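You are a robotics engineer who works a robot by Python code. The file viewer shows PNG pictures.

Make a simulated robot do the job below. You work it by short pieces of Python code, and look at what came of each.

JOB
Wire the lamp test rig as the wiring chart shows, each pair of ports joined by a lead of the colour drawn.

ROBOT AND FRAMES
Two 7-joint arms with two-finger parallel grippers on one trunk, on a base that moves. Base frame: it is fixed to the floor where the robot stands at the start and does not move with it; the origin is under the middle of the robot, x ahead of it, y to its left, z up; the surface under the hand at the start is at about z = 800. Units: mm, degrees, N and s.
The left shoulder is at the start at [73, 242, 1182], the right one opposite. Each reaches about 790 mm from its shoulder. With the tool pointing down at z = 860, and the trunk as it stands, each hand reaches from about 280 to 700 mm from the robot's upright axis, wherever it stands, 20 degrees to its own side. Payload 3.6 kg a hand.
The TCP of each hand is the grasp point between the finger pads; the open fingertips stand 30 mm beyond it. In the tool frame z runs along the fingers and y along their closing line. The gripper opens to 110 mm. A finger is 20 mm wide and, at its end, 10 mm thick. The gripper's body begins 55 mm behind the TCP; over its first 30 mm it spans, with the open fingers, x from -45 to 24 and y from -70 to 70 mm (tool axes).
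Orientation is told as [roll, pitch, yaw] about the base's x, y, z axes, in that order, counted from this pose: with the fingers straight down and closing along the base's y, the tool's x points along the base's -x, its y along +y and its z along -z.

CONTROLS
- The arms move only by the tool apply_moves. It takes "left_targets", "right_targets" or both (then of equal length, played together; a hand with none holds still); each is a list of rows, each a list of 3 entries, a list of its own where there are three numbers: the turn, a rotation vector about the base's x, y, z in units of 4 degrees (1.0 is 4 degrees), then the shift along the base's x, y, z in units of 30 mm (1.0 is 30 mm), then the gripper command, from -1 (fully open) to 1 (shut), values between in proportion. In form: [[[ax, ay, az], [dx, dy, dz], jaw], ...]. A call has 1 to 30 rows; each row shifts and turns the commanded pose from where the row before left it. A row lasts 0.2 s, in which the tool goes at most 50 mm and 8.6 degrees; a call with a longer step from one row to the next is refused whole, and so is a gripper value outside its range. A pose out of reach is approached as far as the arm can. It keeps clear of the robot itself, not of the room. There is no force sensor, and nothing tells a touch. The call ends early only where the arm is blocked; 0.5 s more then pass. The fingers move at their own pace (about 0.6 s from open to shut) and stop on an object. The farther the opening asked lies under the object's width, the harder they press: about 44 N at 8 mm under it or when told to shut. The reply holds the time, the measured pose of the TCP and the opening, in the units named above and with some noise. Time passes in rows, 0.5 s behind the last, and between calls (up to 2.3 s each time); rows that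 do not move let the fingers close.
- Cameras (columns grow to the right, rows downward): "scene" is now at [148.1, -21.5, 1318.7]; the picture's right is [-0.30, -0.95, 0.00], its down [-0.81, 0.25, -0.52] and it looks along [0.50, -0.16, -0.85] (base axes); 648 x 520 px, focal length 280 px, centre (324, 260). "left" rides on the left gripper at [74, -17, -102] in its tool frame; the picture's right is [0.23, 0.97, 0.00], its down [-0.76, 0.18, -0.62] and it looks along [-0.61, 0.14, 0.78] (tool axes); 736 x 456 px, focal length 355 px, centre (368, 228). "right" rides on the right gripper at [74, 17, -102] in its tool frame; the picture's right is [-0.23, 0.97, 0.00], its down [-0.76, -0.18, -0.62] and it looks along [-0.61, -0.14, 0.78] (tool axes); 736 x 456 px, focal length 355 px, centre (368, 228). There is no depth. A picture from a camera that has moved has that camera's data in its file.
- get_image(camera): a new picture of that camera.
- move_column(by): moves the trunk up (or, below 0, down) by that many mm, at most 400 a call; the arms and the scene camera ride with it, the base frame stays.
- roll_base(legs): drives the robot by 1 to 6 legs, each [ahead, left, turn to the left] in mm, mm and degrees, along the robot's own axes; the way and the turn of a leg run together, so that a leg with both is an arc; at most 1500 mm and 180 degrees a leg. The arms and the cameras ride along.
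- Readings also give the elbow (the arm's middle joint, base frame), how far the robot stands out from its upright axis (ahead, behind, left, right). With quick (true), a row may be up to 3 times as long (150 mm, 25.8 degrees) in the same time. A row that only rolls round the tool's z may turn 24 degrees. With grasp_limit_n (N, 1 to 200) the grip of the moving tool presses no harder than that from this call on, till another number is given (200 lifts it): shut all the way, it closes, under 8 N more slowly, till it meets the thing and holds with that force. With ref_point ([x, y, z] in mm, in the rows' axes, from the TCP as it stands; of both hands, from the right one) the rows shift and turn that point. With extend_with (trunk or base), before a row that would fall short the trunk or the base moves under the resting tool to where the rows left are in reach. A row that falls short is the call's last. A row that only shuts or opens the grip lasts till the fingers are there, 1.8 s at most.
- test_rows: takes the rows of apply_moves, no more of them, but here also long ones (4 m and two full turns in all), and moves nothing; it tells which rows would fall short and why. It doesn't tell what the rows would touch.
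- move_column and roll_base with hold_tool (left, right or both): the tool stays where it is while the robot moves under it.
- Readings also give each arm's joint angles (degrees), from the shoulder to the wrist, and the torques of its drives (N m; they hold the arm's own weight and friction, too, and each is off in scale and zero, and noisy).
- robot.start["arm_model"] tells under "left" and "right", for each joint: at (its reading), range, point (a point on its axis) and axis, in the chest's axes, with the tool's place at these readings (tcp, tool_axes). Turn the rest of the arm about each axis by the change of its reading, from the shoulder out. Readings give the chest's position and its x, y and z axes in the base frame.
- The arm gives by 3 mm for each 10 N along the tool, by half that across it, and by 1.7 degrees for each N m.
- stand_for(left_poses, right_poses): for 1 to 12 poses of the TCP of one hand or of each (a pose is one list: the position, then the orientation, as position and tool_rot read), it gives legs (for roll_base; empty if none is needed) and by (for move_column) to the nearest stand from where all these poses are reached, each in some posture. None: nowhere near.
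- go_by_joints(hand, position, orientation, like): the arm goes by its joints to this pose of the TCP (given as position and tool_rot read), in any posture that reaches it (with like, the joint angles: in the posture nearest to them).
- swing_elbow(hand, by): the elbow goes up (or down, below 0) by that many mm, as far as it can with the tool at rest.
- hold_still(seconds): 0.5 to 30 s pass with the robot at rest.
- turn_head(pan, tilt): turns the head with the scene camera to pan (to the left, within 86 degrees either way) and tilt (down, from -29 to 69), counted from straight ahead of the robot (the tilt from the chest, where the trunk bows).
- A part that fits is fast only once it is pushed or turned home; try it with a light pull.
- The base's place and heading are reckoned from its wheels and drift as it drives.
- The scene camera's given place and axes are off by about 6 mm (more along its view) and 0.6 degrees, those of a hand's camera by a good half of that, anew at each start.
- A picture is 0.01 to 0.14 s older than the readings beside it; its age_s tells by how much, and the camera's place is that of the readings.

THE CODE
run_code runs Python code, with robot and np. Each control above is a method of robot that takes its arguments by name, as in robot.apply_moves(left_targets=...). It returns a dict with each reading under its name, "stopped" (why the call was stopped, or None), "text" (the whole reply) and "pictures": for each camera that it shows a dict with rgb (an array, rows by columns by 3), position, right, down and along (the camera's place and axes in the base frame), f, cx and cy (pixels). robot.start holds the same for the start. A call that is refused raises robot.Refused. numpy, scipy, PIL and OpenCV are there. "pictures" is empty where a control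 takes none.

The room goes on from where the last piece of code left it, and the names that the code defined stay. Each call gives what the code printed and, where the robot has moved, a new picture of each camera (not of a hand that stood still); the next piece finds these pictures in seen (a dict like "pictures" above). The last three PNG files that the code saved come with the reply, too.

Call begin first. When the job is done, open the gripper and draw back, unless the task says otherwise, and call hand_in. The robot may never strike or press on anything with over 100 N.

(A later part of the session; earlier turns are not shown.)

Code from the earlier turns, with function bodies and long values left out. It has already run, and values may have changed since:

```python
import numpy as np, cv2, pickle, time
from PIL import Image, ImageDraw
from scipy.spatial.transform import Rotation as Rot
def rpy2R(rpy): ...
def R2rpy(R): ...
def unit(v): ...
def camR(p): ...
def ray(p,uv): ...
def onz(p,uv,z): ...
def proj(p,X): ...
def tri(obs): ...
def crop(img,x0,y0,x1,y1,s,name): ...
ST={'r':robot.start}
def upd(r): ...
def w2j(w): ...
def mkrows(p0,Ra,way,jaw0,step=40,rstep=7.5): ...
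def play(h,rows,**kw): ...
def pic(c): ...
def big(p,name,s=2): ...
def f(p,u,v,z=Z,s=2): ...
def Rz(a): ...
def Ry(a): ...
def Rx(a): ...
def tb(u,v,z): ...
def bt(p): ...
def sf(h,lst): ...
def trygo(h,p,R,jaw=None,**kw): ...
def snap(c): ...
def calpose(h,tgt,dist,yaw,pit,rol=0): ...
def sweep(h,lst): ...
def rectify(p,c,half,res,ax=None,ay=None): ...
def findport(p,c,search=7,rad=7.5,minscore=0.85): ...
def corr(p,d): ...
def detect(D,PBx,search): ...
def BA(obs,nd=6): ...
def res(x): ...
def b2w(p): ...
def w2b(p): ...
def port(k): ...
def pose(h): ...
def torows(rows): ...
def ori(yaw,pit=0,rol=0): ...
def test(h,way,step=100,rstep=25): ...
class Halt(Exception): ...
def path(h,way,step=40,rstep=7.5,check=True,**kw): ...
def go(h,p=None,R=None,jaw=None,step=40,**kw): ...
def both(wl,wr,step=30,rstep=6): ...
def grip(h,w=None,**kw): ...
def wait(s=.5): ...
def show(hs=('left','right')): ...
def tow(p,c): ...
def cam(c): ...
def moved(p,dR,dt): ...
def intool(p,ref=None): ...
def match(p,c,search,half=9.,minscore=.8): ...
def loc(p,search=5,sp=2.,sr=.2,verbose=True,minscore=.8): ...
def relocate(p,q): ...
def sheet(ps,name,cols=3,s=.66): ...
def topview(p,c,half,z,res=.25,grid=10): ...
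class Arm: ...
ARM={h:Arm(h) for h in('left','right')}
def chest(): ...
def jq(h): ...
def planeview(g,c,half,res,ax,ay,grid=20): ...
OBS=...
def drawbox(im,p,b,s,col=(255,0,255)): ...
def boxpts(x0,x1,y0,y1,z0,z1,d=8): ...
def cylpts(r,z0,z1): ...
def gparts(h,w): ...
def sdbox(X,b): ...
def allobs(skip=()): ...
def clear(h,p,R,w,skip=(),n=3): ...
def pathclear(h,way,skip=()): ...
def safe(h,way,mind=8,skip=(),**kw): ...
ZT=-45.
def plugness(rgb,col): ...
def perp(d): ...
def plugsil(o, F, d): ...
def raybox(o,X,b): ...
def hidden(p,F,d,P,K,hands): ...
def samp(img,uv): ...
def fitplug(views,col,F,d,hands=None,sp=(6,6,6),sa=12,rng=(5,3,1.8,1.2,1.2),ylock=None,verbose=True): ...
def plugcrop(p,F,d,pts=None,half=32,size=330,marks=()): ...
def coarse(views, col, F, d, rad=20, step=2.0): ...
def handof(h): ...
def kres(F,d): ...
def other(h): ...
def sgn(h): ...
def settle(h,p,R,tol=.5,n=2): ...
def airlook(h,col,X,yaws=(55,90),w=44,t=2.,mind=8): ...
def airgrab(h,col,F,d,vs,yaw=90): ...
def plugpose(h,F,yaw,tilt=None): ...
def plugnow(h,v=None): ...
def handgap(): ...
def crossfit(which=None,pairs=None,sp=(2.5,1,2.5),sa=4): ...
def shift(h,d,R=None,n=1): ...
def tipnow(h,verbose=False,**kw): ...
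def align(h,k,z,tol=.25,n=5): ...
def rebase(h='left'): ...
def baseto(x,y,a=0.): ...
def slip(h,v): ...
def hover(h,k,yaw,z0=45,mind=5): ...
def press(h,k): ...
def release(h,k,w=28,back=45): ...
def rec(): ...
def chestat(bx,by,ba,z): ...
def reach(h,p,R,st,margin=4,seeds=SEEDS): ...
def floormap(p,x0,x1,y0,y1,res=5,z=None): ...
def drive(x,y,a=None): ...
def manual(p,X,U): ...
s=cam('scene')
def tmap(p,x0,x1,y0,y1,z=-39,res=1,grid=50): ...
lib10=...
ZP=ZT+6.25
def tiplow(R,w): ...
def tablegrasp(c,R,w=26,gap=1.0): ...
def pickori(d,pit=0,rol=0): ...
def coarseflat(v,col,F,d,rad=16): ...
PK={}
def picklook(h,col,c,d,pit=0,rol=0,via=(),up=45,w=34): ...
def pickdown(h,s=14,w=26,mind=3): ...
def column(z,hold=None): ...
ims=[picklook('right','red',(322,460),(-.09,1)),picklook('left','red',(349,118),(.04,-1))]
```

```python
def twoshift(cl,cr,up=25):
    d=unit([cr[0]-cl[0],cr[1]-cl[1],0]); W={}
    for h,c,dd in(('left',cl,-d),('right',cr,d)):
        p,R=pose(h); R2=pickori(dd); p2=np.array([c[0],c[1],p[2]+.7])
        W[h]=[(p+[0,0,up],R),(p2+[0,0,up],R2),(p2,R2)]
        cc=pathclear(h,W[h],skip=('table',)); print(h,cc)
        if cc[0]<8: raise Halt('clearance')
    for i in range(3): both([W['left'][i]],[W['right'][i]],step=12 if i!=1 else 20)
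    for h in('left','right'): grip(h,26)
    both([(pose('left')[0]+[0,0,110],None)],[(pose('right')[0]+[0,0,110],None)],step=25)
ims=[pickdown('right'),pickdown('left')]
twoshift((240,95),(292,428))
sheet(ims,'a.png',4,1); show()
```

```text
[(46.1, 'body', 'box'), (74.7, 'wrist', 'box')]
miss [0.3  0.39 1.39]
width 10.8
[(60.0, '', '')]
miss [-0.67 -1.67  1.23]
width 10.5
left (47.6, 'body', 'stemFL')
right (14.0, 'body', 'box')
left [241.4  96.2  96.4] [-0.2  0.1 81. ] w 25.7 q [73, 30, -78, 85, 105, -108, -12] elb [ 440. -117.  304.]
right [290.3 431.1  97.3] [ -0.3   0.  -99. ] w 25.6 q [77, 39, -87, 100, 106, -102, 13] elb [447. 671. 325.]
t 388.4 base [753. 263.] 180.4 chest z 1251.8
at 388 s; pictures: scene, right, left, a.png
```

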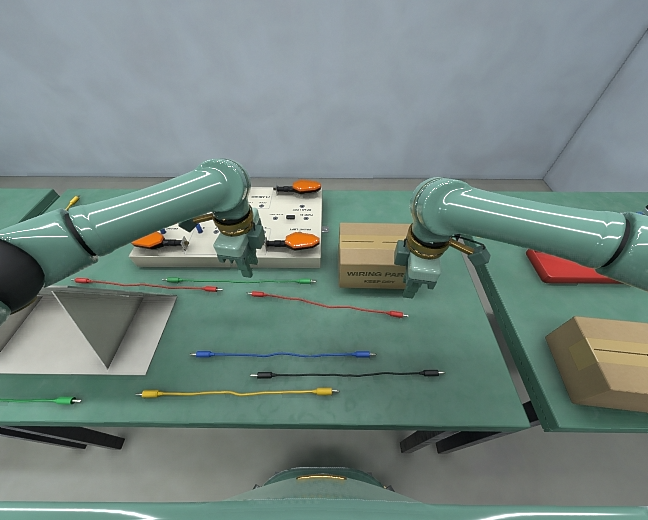

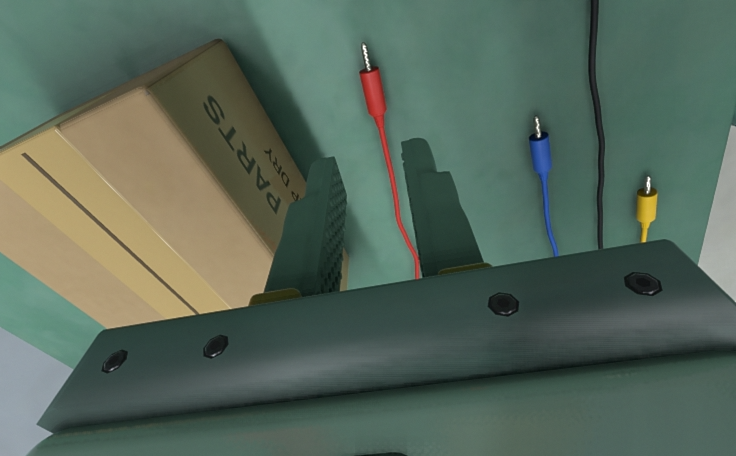

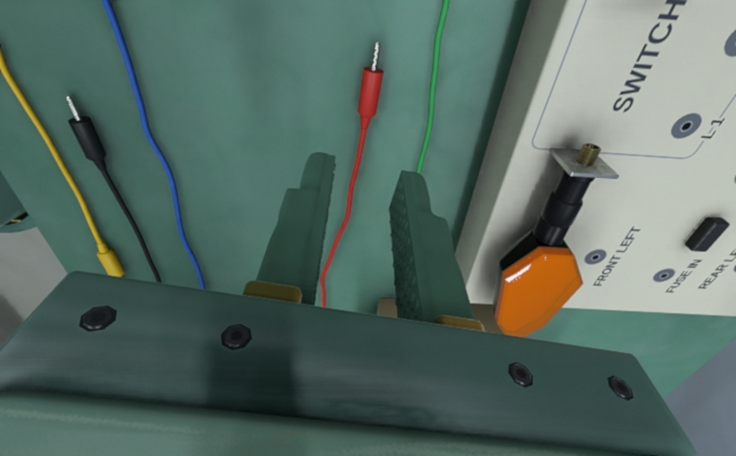

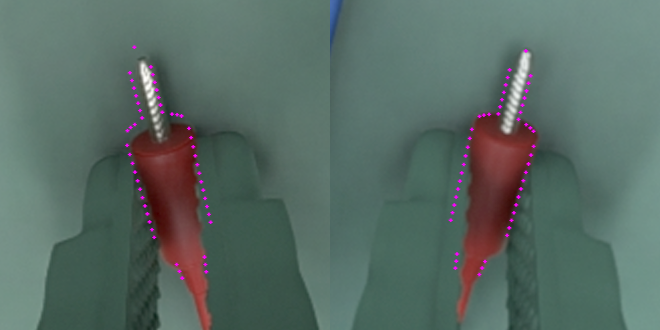

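```python
lib11=r'''
for k in range(6): OBS.pop('chart%d'%k,None)
for k in range(11):
    x0=230+k*13.5; z1=ZT+(k+1)*25.3+4
    OBS['chart%d'%k]=(x0,max(x0+20,435-k*7.5),-530,-106,ZT,z1)
def armpts(h,q,cC=None):
    c,C=cC or chest(); p,R,Ps,As=ARM[h].fk(q); S,E,W=[c+C@Ps[i] for i in(1,3,5)]
    return np.vstack([np.linspace(S,E,12),np.linspace(E,W,12)])
def armclear(h,q,skip=()):
    X=armpts(h,q); return min((round(float(sdbox(X,b).min()-52),1),'arm',k) for k,b in allobs(skip).items())
def pathclear(h,way,skip=()):
    p,R=pose(h); w=ST['r'][h+'_width']; worst=(99,); q=jq(h); c,C=chest()
    for a in way:
        p1=p if a[0] is None else np.array(a[0],float); R1=R if a[1] is None else a[1]
        w1=w if len(a)<3 or a[2] is None else (1-a[2])*55
        rv=Rot.from_matrix(R1@R.T).as_rotvec(); n=max(1,int(max(np.linalg.norm(p1-p)/15,np.linalg.norm(rv)/.1)))
        for t in np.linspace(0,1,n+1)[1:]:
            pp,RR=p+(p1-p)*t,Rot.from_rotvec(rv*t).as_matrix()@R
            q,e=ARM[h].ik(C.T@(pp-c),C.T@RR,q,0,8)
            worst=min(worst,clear(h,pp,RR,max(w,w1),skip)[0],armclear(h,q))
        p,R,w=p1,R1,w1
    return worst
tablegrasp.__defaults__=(26,1.8)
'''
open('lib11.py','w').write(lib11); exec(lib11)
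print(armclear('left',jq('left')))
safe('left',[([300,96,130],None)]); safe('right',[([340,400,130],None)])
baseto(780,240,180)
ims=[picklook('right','blue',(388,340),(0,1)),picklook('left','blue',(392,-3),(0,-1))]
sheet(ims,'a.png',4,1); show(); print(armclear('left',jq('left')))
```

```text
(18.7, 'arm', 'chart10')
coarse 1.00 [0.5 0.5 0. ]
plug F [386.63 357.22 -38.75] d [-0.02  1.    0.08] n [[24, 9, 6, 6, 1]] med 0.18 sd [0.1  0.13 0.15 1.59 0.39]
coarse 1.00 [0.5 2.  0. ]
plug F [392.59 -13.73 -38.73] d [-0.01 -1.   -0.04] n [[24, 8, 6, 6, 1]] med 0.25 sd [0.11 0.13 0.15 1.52 0.43]
left [392.6  -2.2  28.4] [ 0.1  0.2 90.1] w 33.5 q [60, 52, -82, 112, 91, -96, 0] elb [ 553. -233.  286.]
right [385.3 343.4  31.3] [  0.1  -0.1 -90.3] w 33.5 q [69, 31, -92, 106, 93, -98, 17] elb [474. 612. 280.]
t 395.4 base [781. 230.] 180.5 chest z 1251.8
(13.1, 'arm', 'chart10')
at 395 s; pictures: scene, right, left, a.png
```

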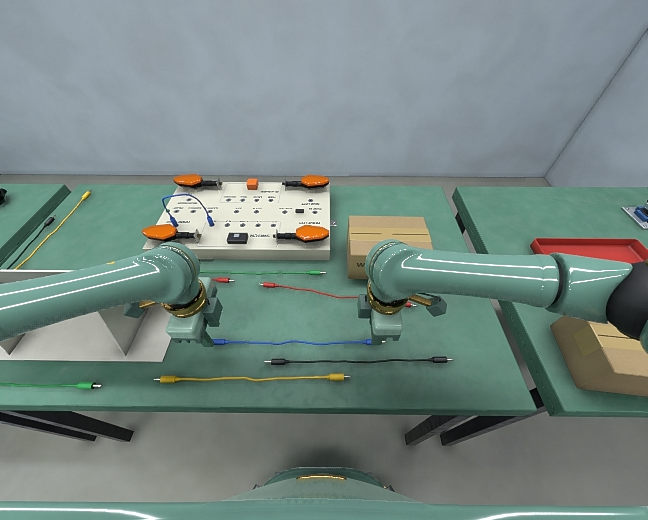

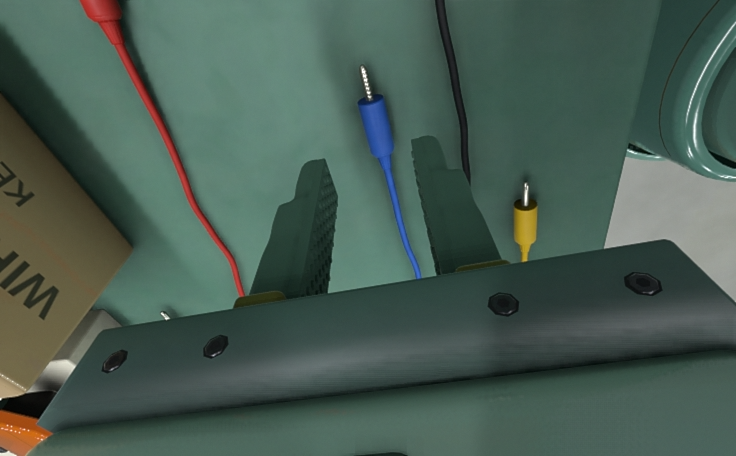

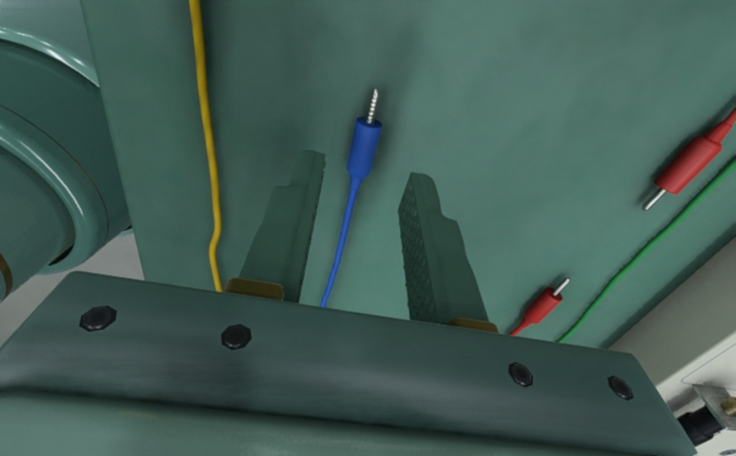

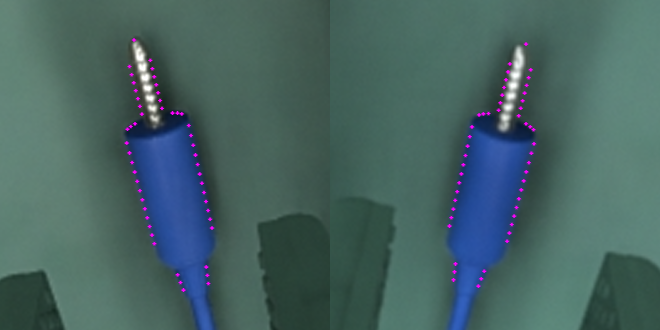

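```python
safe('left',[([400,60,110],None),([395,110,130],None)])
ims=[pickdown('right')]
p,R=pose('right'); safe('right',[(p+[0,0,6],R,None,6),(p+[-10,125,6],R,None,12)],mind=1)
ims.append(picklook('left','blue',(391,123),(0.02,-1)))
sheet(ims,'a.png',4,1); show(); print(armclear('left',jq('left')))
```

```text
[(60.0, '', '')]
miss [ 2.16 -0.15  0.6 ]
width 10.6
coarse 1.00 [-1.   0.5  0. ]
plug F [391.68 112.16 -38.75] d [ 0.04 -1.    0.06] n [[24, 10, 6, 6, 1]] med 0.24 sd [0.11 0.13 0.15 1.51 0.44]
left [393.5 125.2  32.6] [ 0.1 -0.4 91.1] w 33.5 q [64, 32, -86, 107, 92, -103, 18] elb [ 489. -147.  257.]
right [375.8 469.5  -8.3] [  0.    0.  -88.9] w 10.6 q [63, 49, -90, 104, 87, -86, -6] elb [532. 692. 281.]
t 405.5 base [781. 230.] 180.5 chest z 1251.4
(34.1, 'arm', 'chart10')
at 405 s; pictures: scene, right, left, a.png
```

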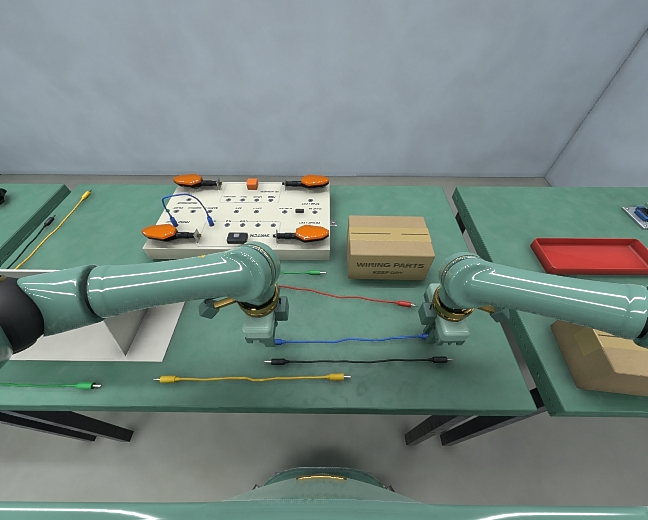

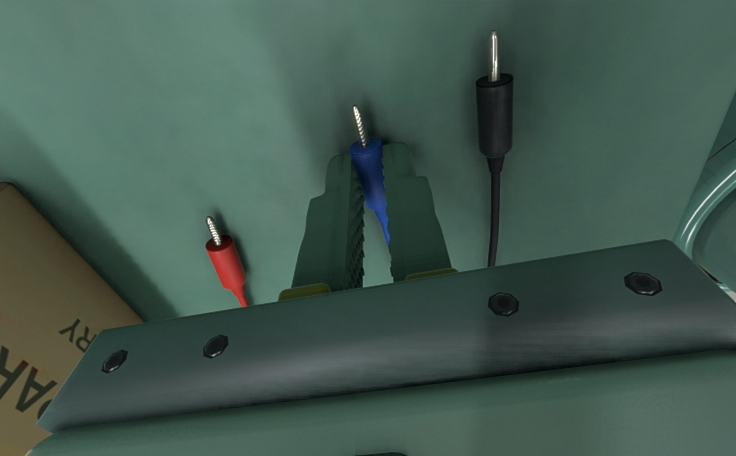

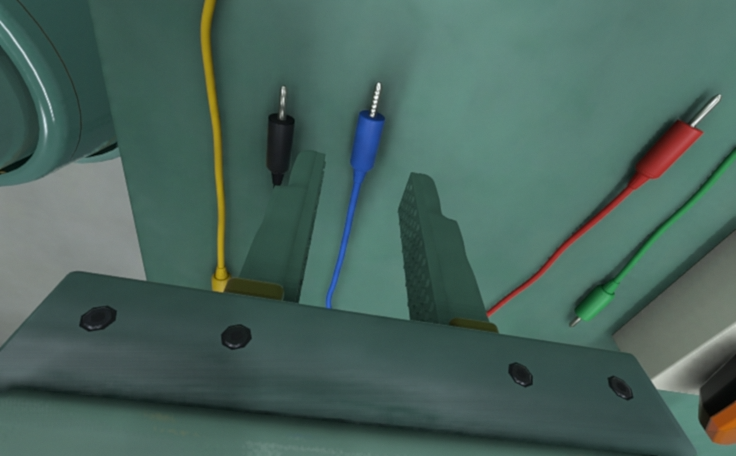

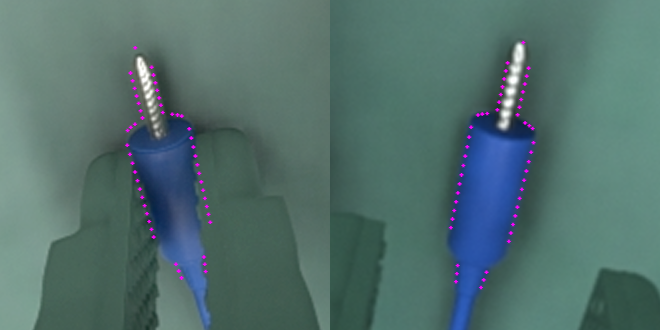

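```python
ims=[pickdown('left')]
p,R=pose('right'); go('right',[p[0],p[1],-13.3],step=6)
twoshift((285,135),(335,469))
ims+=[picklook('right','black',(428,482),(-.05,1)),picklook('left','black',(436,138),(0,-1))]
sheet(ims,'a.png',4,1); show(); print(armclear('left',jq('left')))
```

```text
[(60.0, '', '')]
miss [ 0.87 -0.19  0.82]
width 10.7
left (22.4, 'arm', 'chart10')
right (57.1, 'body', 'box')
coarse 0.79 [-4. -1.  0.]
plug F [423.8  494.95 -38.75] d [-0.01  0.99  0.15] n [[13, 12, 6, 3, 1]] med 0.15 sd [0.1  0.13 0.15 1.36 0.42]
coarse 0.73 [-1.   0.5  0. ]
plug F [434.69 124.27 -38.75] d [ 0.02 -1.   -0.  ] n [[20, 14, 6, 0, 1]] med 0.13 sd [0.1  0.38 0.15 4.18 0.49]
left [434.4 140.3  30.5] [-0.   0.1 89.8] w 33.9 q [63, 30, -90, 114, 91, -104, 26] elb [ 489. -141.  254.]
right [429.1 481.9  28.3] [  0.2   0.  -87.2] w 33.7 q [63, 58, -90, 120, 88, -91, 0] elb [563. 721. 303.]
t 420.3 base [781. 230.] 180.5 chest z 1252.6
(45.1, 'arm', 'chart10')
at 420 s; pictures: scene, right, left, a.png
```

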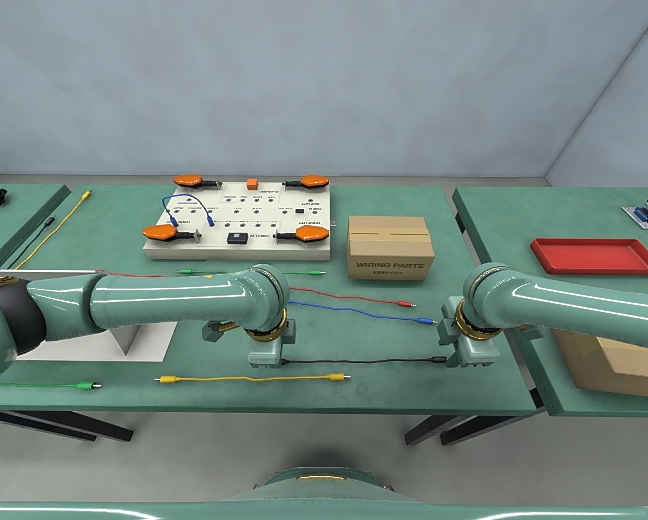

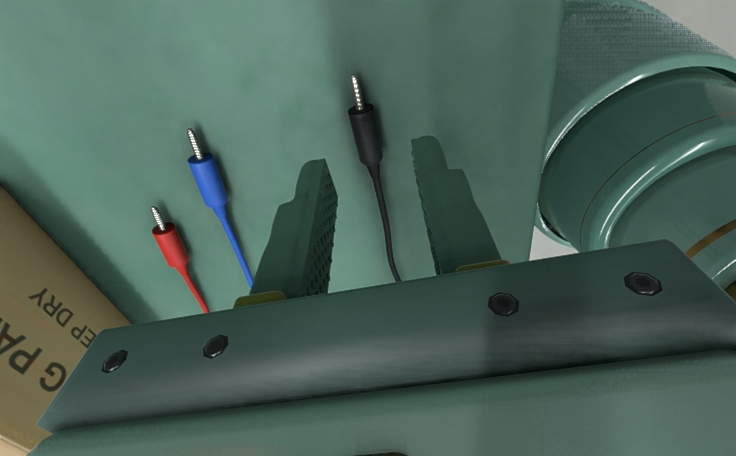

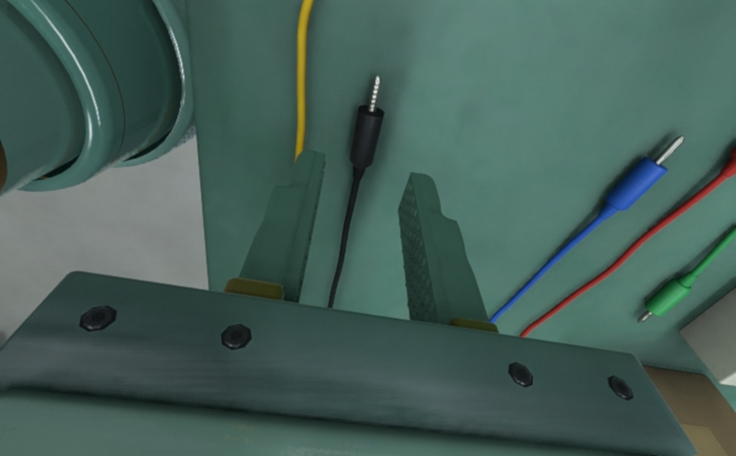

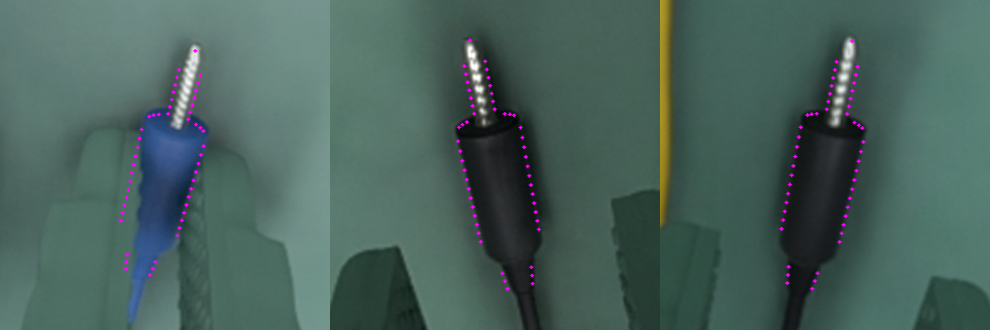

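```python
ims=[pickdown('right'),pickdown('left')]
twoshift((330,168),(380,501))
safe('left',[([420,60,200],None),([430,-40,330],ori(110,0))])
ims+=[picklook('right','yellow',(461,262),(-.03,1))]
sheet(ims,'a.png',4,1); show()
```

```text
[(60.0, '', '')]
miss [ 1.28 -1.31 -0.14]
width 10.6
[(60.0, '', '')]
miss [ 0.46  1.5  -1.1 ]
width 10.7
left (31.2, 'arm', 'chart10')
right (60.0, '', '')
coarse 0.99 [ 2. -1.  0.]
plug F [463.38 276.92 -38.73] d [-0.02  1.   -0.01] n [[24, 13, 6, 6, 1]] med 0.28 sd [0.09 0.14 0.15 1.77 0.35]
left [431.5 -43.5 330.5] [  0.1   0.3 110.4] w 25.9 q [113, 65, -86, 127, 153, -127, 38] elb [ 583. -279.  458.]
right [462.3 262.5  30.5] [ -0.1  -0.2 -88.6] w 33.8 q [68, 19, -98, 112, 91, -102, 37] elb [460. 550. 260.]
t 439.5 base [781. 230.] 180.5 chest z 1252.6
at 439 s; pictures: scene, right, left, a.png
```

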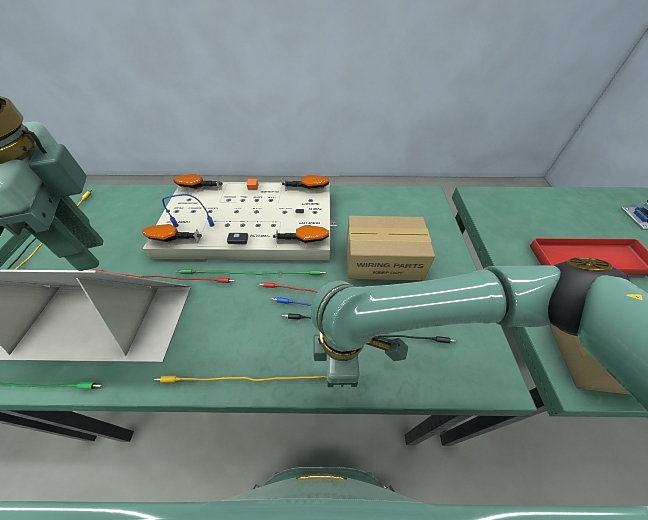

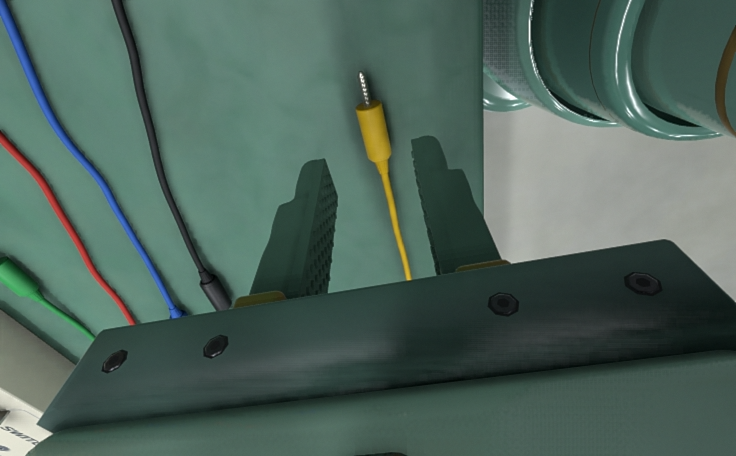

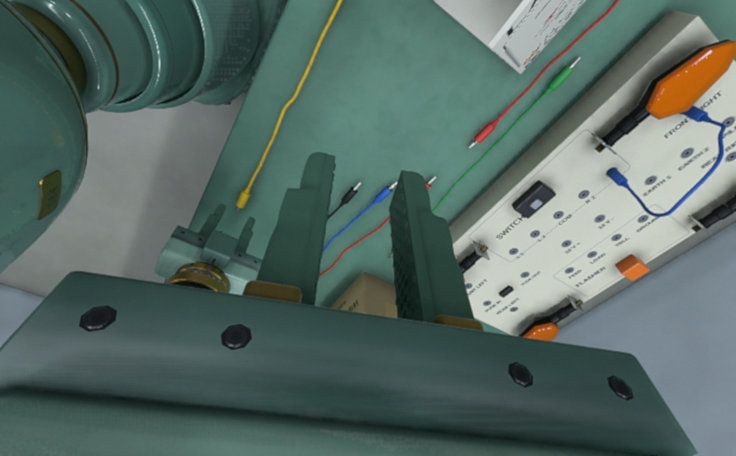

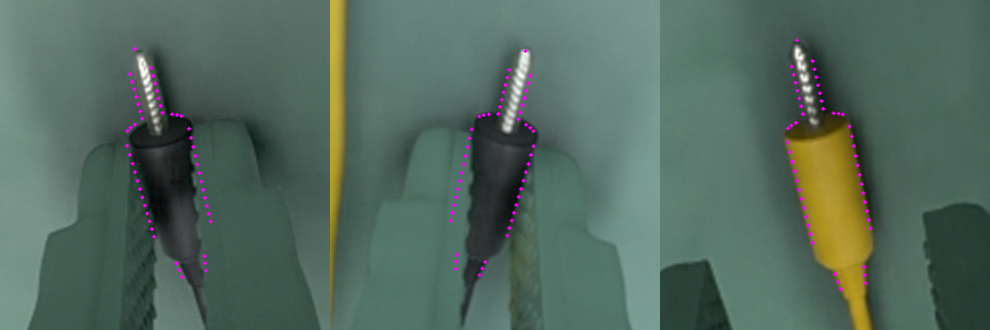

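```python
ims=[pickdown('right')]
R=pose('right')[1]
safe('right',[([462,255,80],R,None,15),([455,230,200],R),([440,215,320],ori(-100,0))],step=20,mind=1)
column(1360); wait(1)
baseto(850,230,180); baseto(850,-300,180); show()
```

```text
[(60.0, '', '')]
miss [-1.56  0.6  -0.05]
width 10.6
left [ 501.5 -596.1  437.7] [ -0.    0.3 111. ] w 25.9 q [112, 63, -90, 123, 150, -124, 34] elb [ 669. -827.  572.]
right [ 508.7 -340.3  426.1] [ -0.1   0.  -99.1] w 10.6 q [118, 10, -98, 104, 144, -98, 40] elb [531. -53. 647.]
t 457.7 base [ 854. -322.] 180.7 chest z 1358.8
at 458 s; pictures: scene, right, left
```

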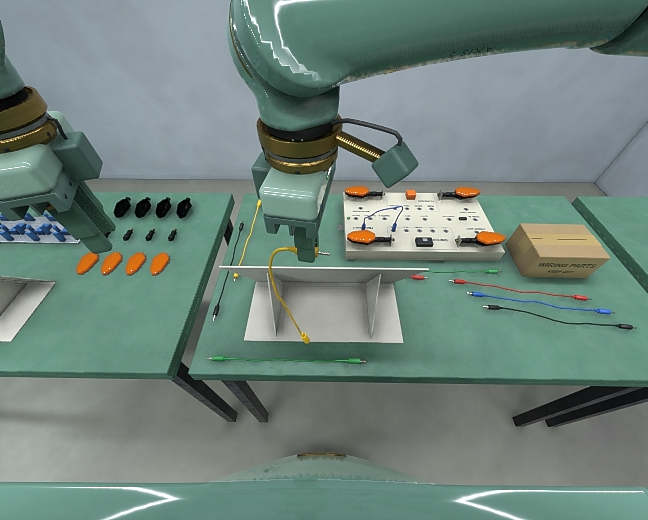

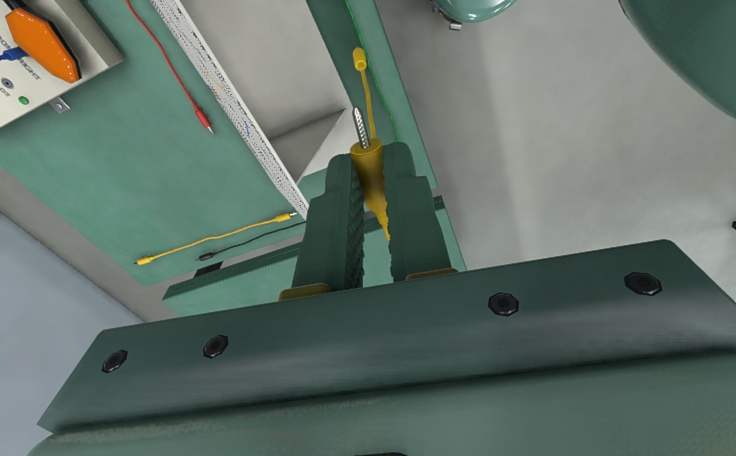

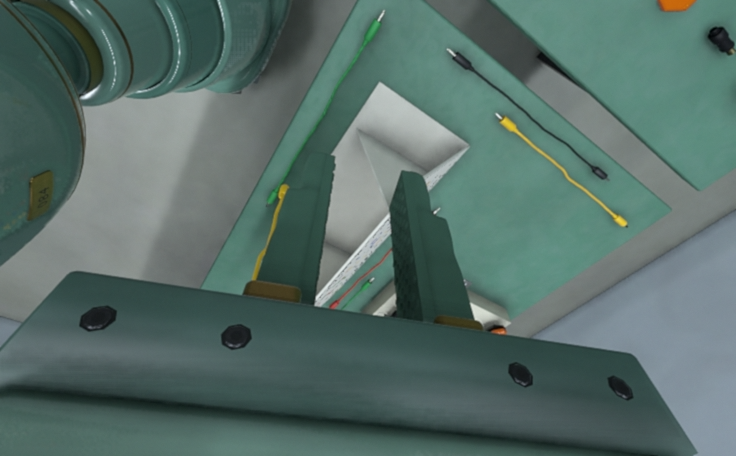

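```python
g=tow(seen['left'],'left'); c=onz(g,(374,29),ZP); c2=onz(g,(382,12),ZP); print(c,c2)
safe('right',[([510,-120,420],ori(-110,0))],step=15)
ims=[picklook('left','green',c,c2-c,via=[([490,-590,250],ori(90,0))])]
sheet(ims,'a.png',4,1); show(); print(armclear('left',jq('left')))
```

```text
[ 484.43 -589.84  -38.75] [ 487.02 -613.29  -38.75]
coarse 0.81 [0.5 2.  0. ]
plug F [ 486.02 -601.12  -38.72] d [-0.   -1.    0.02] n [[22, 12, 6, 6, 1]] med 0.45 sd [0.12 0.22 0.15 2.91 0.6 ]
left [ 485.2 -592.3   33.3] [ 0.2 -0.  96. ] w 33.7 q [52, 49, -92, 96, 78, -74, -9] elb [ 651. -778.  368.]
right [ 508.8 -120.7  420.2] [   0.2   -0.1 -110.1] w 10.6 q [122, 51, -104, 127, 143, -105, 36] elb [618. 149. 617.]
t 469.5 base [ 854. -322.] 180.7 chest z 1358.7
(65.6, 'arm', 'chart10')
at 470 s; pictures: scene, right, left, a.png
```

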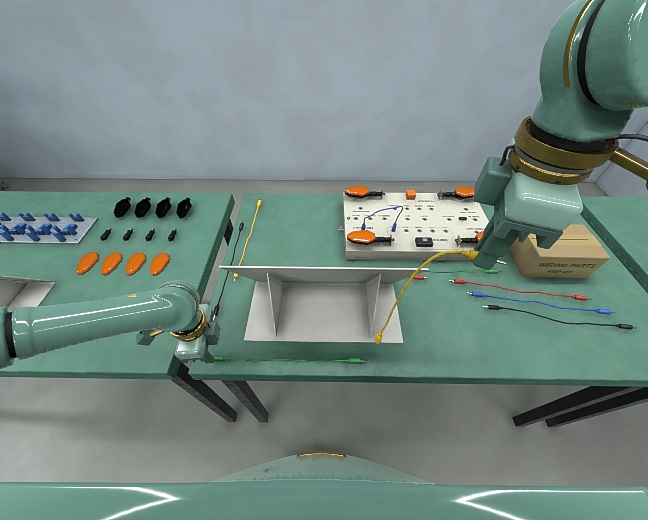

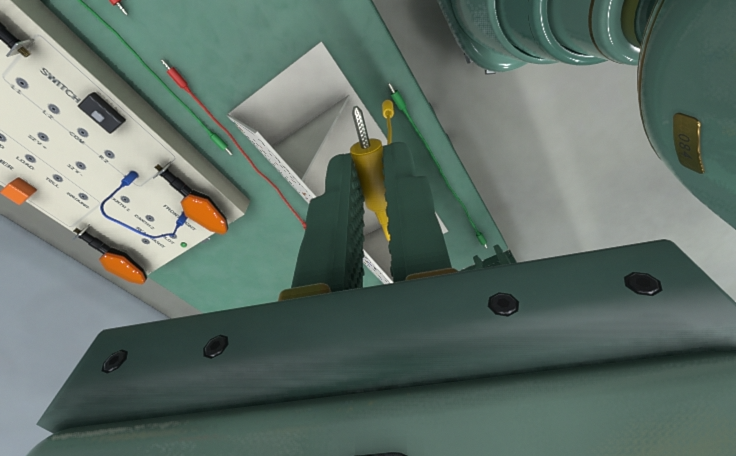

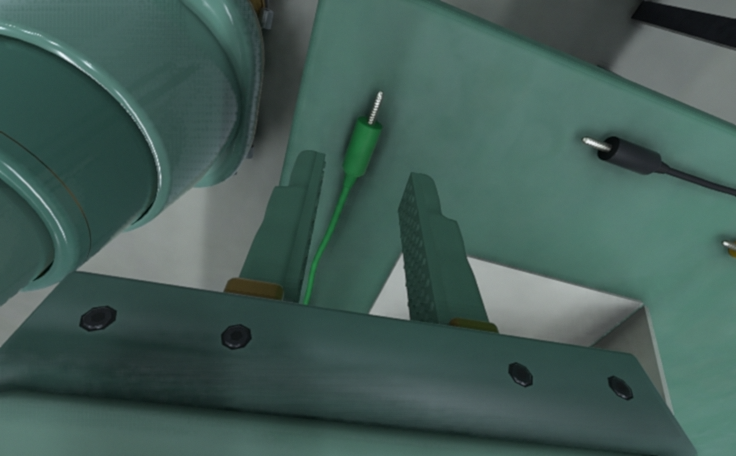

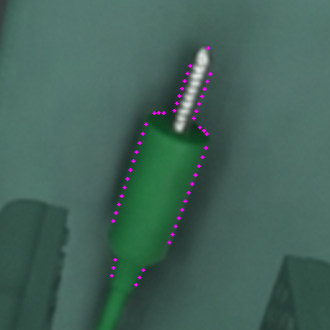

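```python
ims=[pickdown('left')]
R=pose('left')[1]
safe('left',[([486,-585,80],R,None,15),([490,-560,220],R),([500,-520,420],ori(105,0))],step=20,mind=1)
column(1480); wait(1)
drive(1150,-322); show()
sheet(ims,'a.png',4,1)
```

```text
[(34.9, 'body', 'chart2'), (36.9, 'body', 'chart3')]
miss [0.15 2.   0.22]
width 10.7
left [ 800.  -521.7  541.2] [ -0.2  -0.3 104.9] w 10.7 q [113, 50, -97, 122, 143, -110, 31] elb [ 925. -781.  717.]
right [ 807.4 -122.2  540.4] [   0.2   -0.1 -110.1] w 10.6 q [118, 51, -103, 125, 143, -106, 36] elb [925. 145. 733.]
t 486.4 base [1151. -317.] 180.7 chest z 1480.2
at 487 s; pictures: scene, right, left, a.png
```

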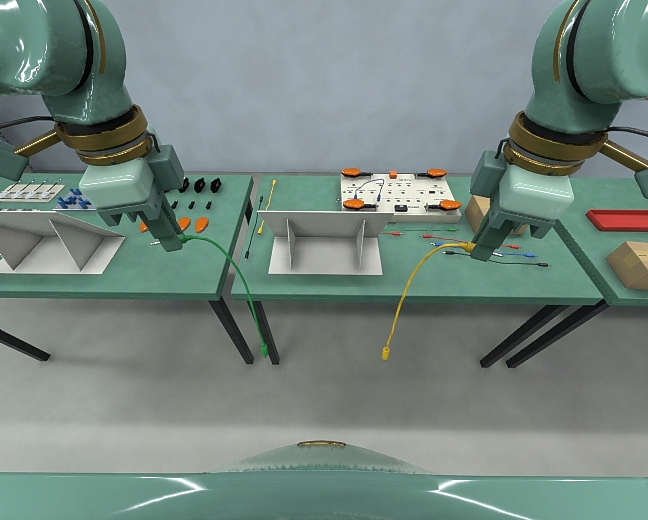

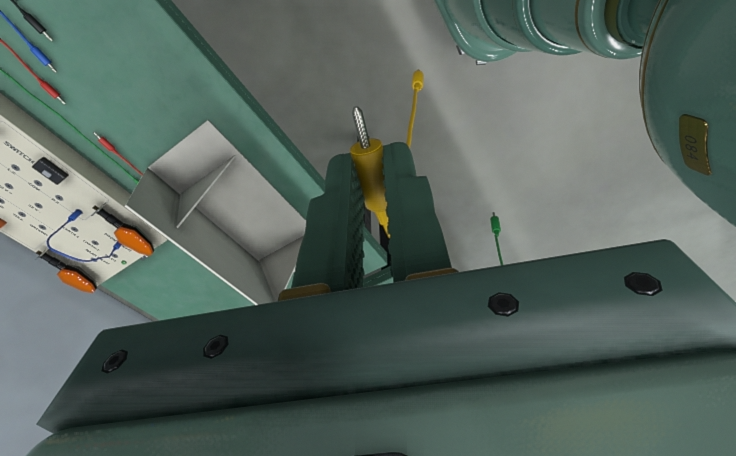

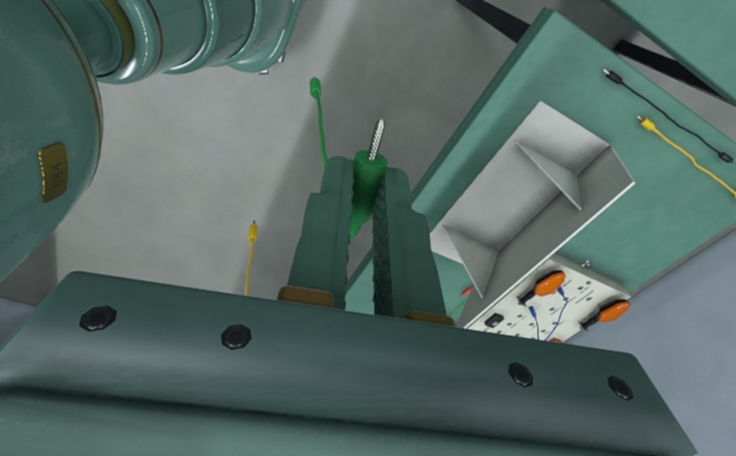

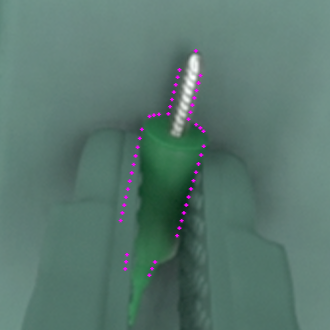

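```python
drive(1150,-1400,180); drive(1150,-2480,180)
upd(robot.turn_head(pan=0,tilt=42)); a=cam('scene')
Image.fromarray(floormap(a,-1800,1200,-4000,-1000,6)).save('b.png'); show('left')
```

```text
left [  781.5 -2652.4   543.7] [ -0.1  -0.4 104.1] w 10.7 q [113, 50, -97, 122, 143, -110, 31] elb [  901. -2915.   721.]
t 505.4 base [ 1131. -2456.] 180.0 chest z 1480.9
at 506 s; pictures: scene, right, left, b.png
```

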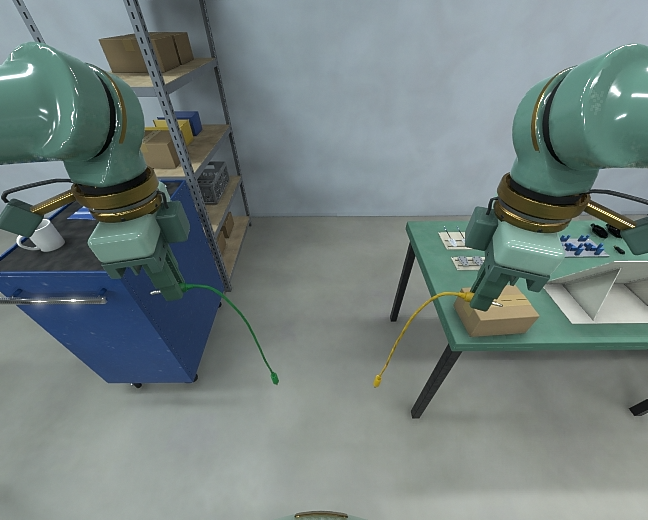

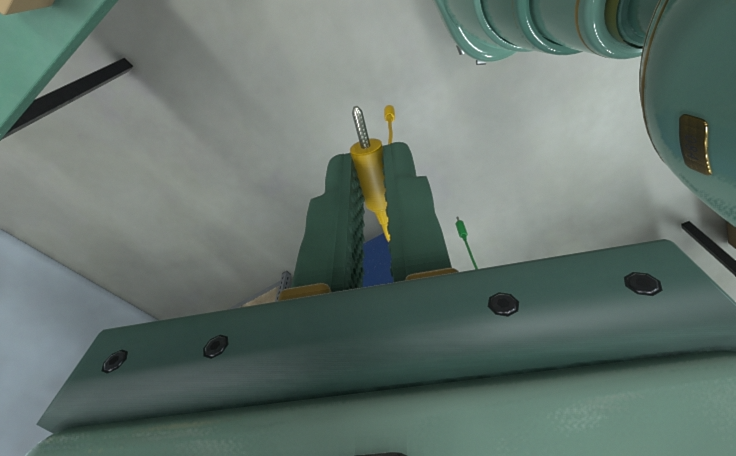

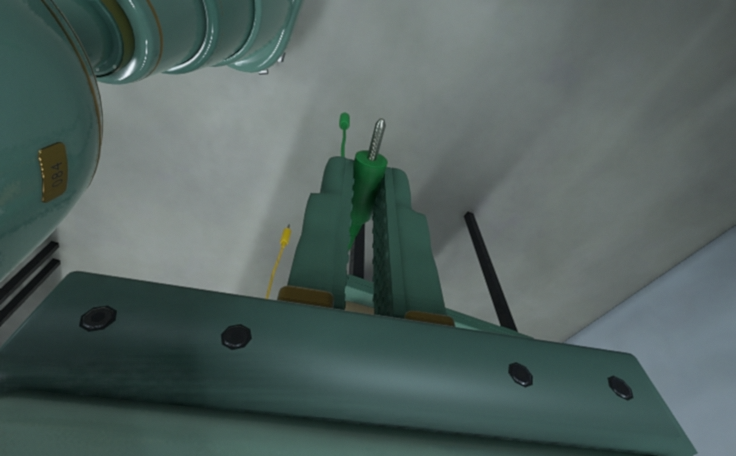

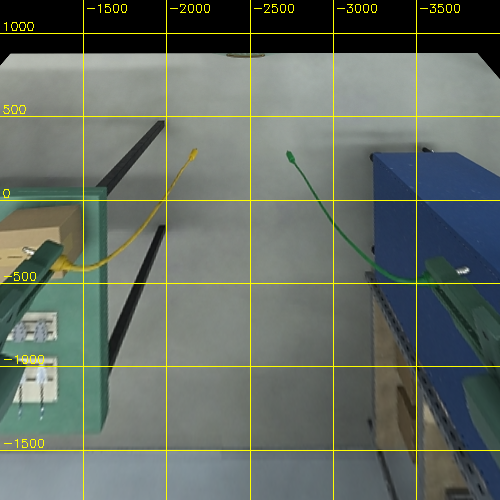

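```python
drive(1131,-2510,180); drive(-200,-2510); drive(-740,-2510); drive(-740,-1400)
baseto(-740,-1400,90); baseto(-740,-1400,0); drive(-700,-250,0)
upd(robot.turn_head(pan=0,tilt=52)); a=cam('scene'); show()
im=a['rgb'].copy()
for k in ('table','rig','box'): drawbox(im,a,OBS[k],1)
Image.fromarray(im).resize((1296,1040),Image.BICUBIC).save('a.png')
```

```text
left [-334.4  -22.4  540.3] [ -0.2  -0.5 -77.3] w 10.7 q [113, 50, -97, 122, 143, -110, 31] elb [-447.  244.  717.]
right [-359.3 -422.2  540.8] [-0.1  0.1 67.8] w 10.6 q [118, 51, -103, 125, 143, -106, 36] elb [-484. -684.  736.]
t 558.1 base [-693. -212.] -1.2 chest z 1481.2
at 559 s; pictures: scene, right, left, a.png
```

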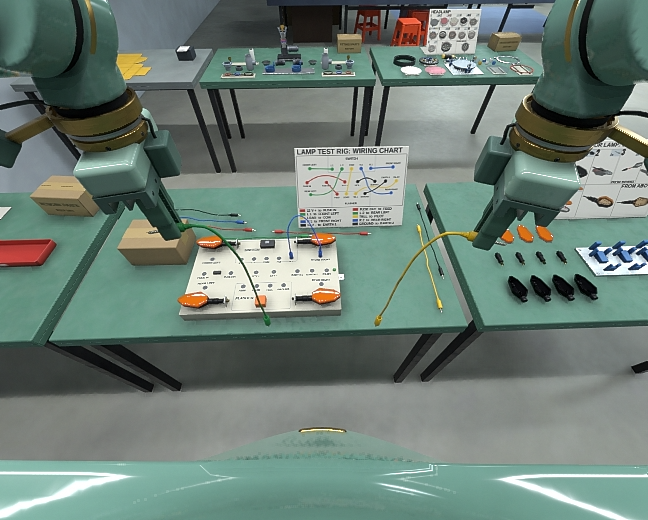

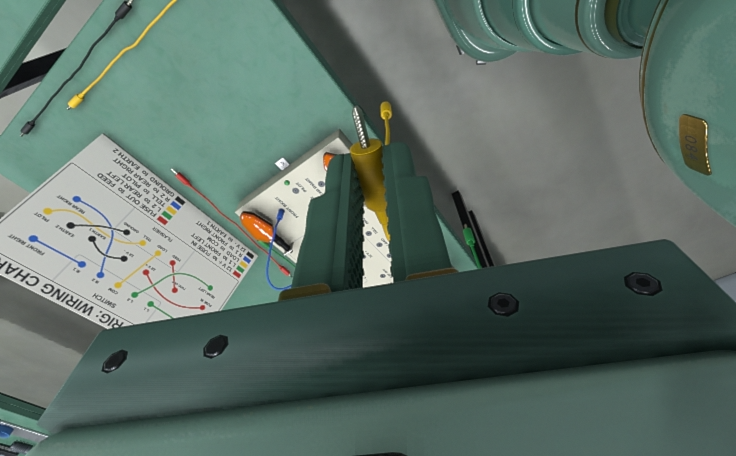

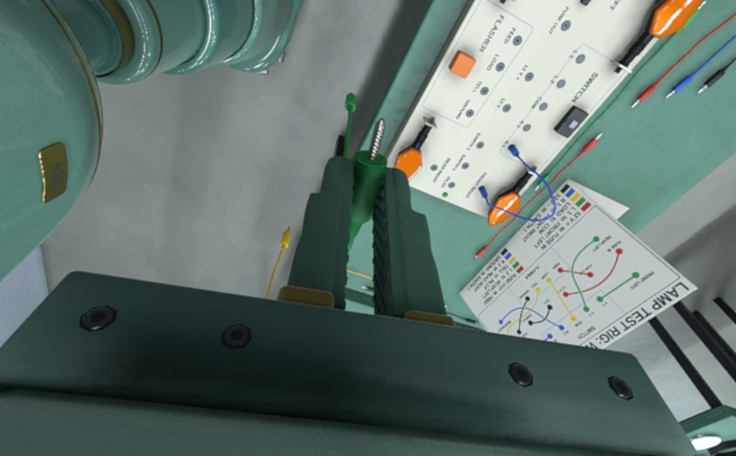

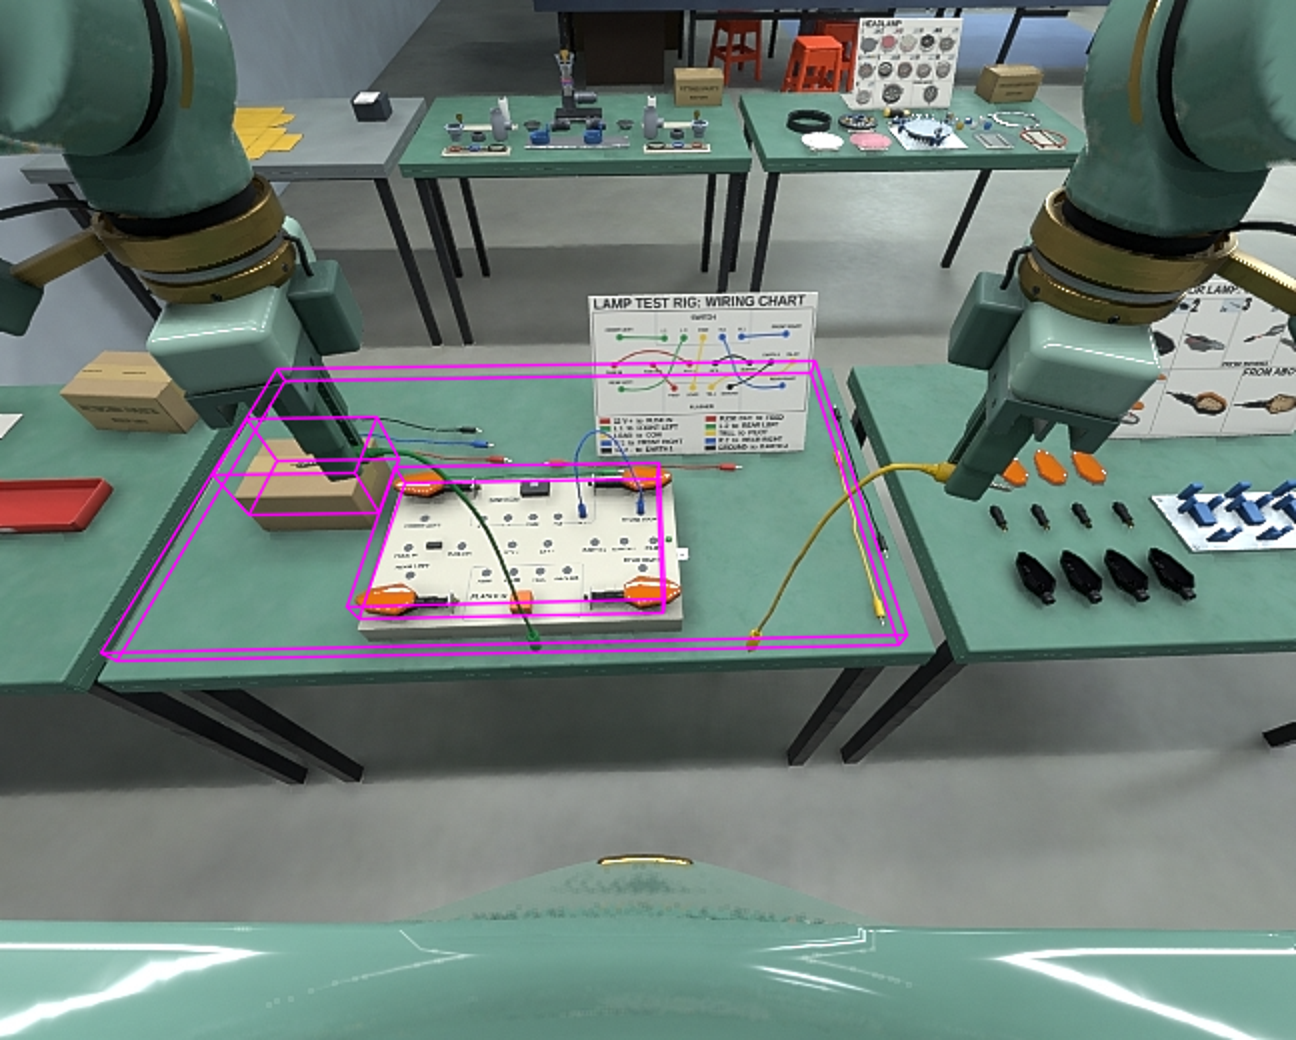

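```python
manual(a,[(-150,250,-45),(-150,-250,-45),(-198,640,-45),(-198,-640,-45),(123,0,20)],np.array([(360,640),(682,630),(104,681),(937,648),(535,487)])/2-.25)
baseto(-480,-200,0); q=rebase('left'); q=rebase('left'); show()
column(1340)
R=ori(0,0)
safe('right',[([-100,-430,400],R)],step=15); wait(2)
safe('right',[([20,-430,370],R),([20,-430,300],R)],step=10); wait(1)
s1=cam('scene')
safe('right',[([-40,-430,230],R),([-110,-430,110],R),([-150,-430,20],R)],step=12); wait()
sheet([s1],'a.png',1,1); show()
```

```text
manual [38.61 27.66 -0.9 ] [ 4.6  1.4 -0.   0.8 -0.9 -0.  -3.5  1.2 -0.1 -1.9]
loc left n 31 med px 0.02 d [ 1.76 -1.23 -0.12 -0.1  -0.07 -0.09] sd [2.37 1.53 0.93]
loc left n 31 med px 0.03 d [-0.05  0.41 -0.31 -0.14 -0.1  -0.02] sd [2.37 1.53 0.94]
left [-122.4   -6.2  539.9] [  0.   -0.5 -76.4] w 10.7 q [113, 50, -97, 122, 143, -110, 31] elb [-242.  259.  716.]
right [-139.2 -405.7  540.3] [ 0.   0.1 68.7] w 10.6 q [118, 51, -103, 125, 143, -106, 36] elb [-261. -665.  731.]
t 563.0 base [-474. -199.] -0.7 chest z 1480.8
left [-121.8   -5.   398.3] [  0.   -0.5 -76.4] w 10.7 q [117, 51, -99, 124, 144, -109, 32] elb [-232.  264.  579.]
right [-151.9 -430.9   21. ] [0.4 0.1 0.2] w 10.6 q [75, 43, -126, 107, 74, -60, 95] elb [-215. -640.  407.]
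t 585.5 base [-474. -199.] -0.7 chest z 1339.5
at 585 s; pictures: scene, right, left, a.png
```

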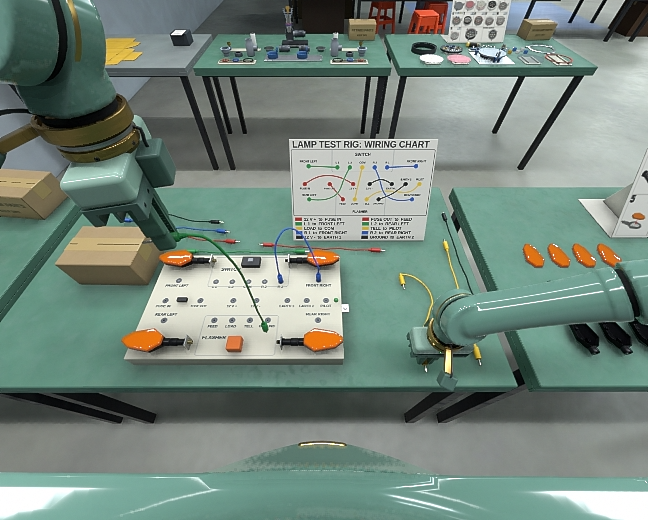

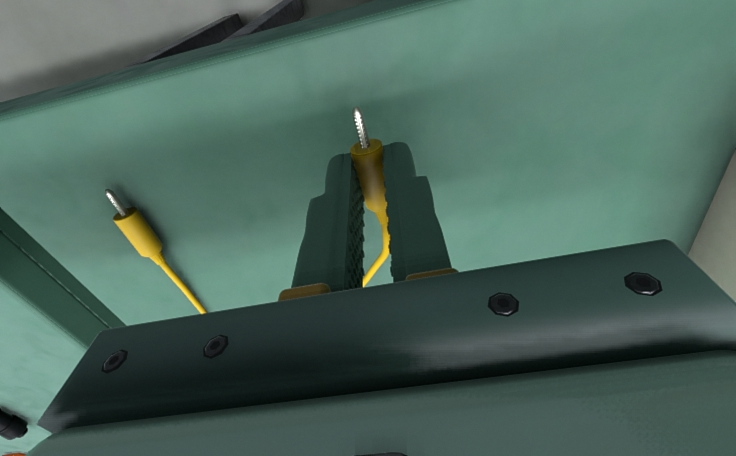

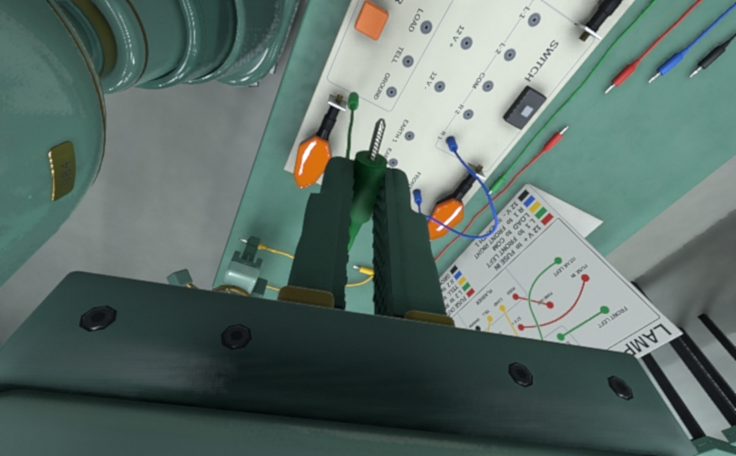

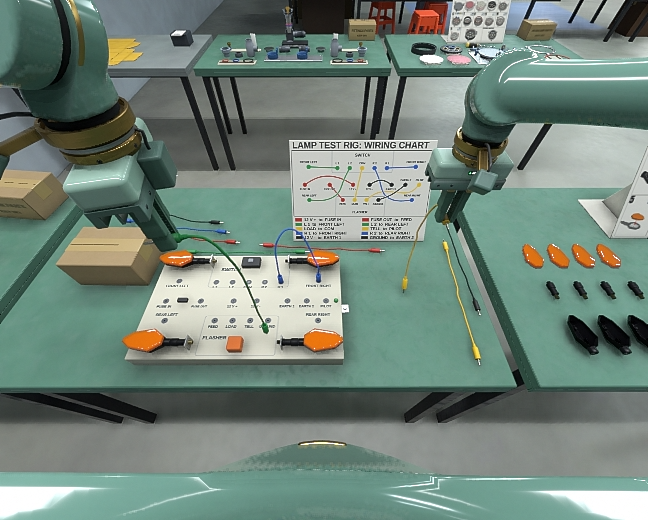

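```python
safe('right',[([-200,-490,10],ori(15,0)),([-225,-500,0],ori(20,0))],step=8,mind=3); wait()
a=cam('scene')
safe('right',[([-190,-450,0],ori(20,0)),([-140,-450,-5],ori(20,0))],step=8,mind=3); wait()
sheet([a['rgb'][200:420,320:560],cam('scene')['rgb'][200:420,320:560]],'a.png',2,2.5)
```

```text
at 593 s; pictures: scene, right, a.png
```

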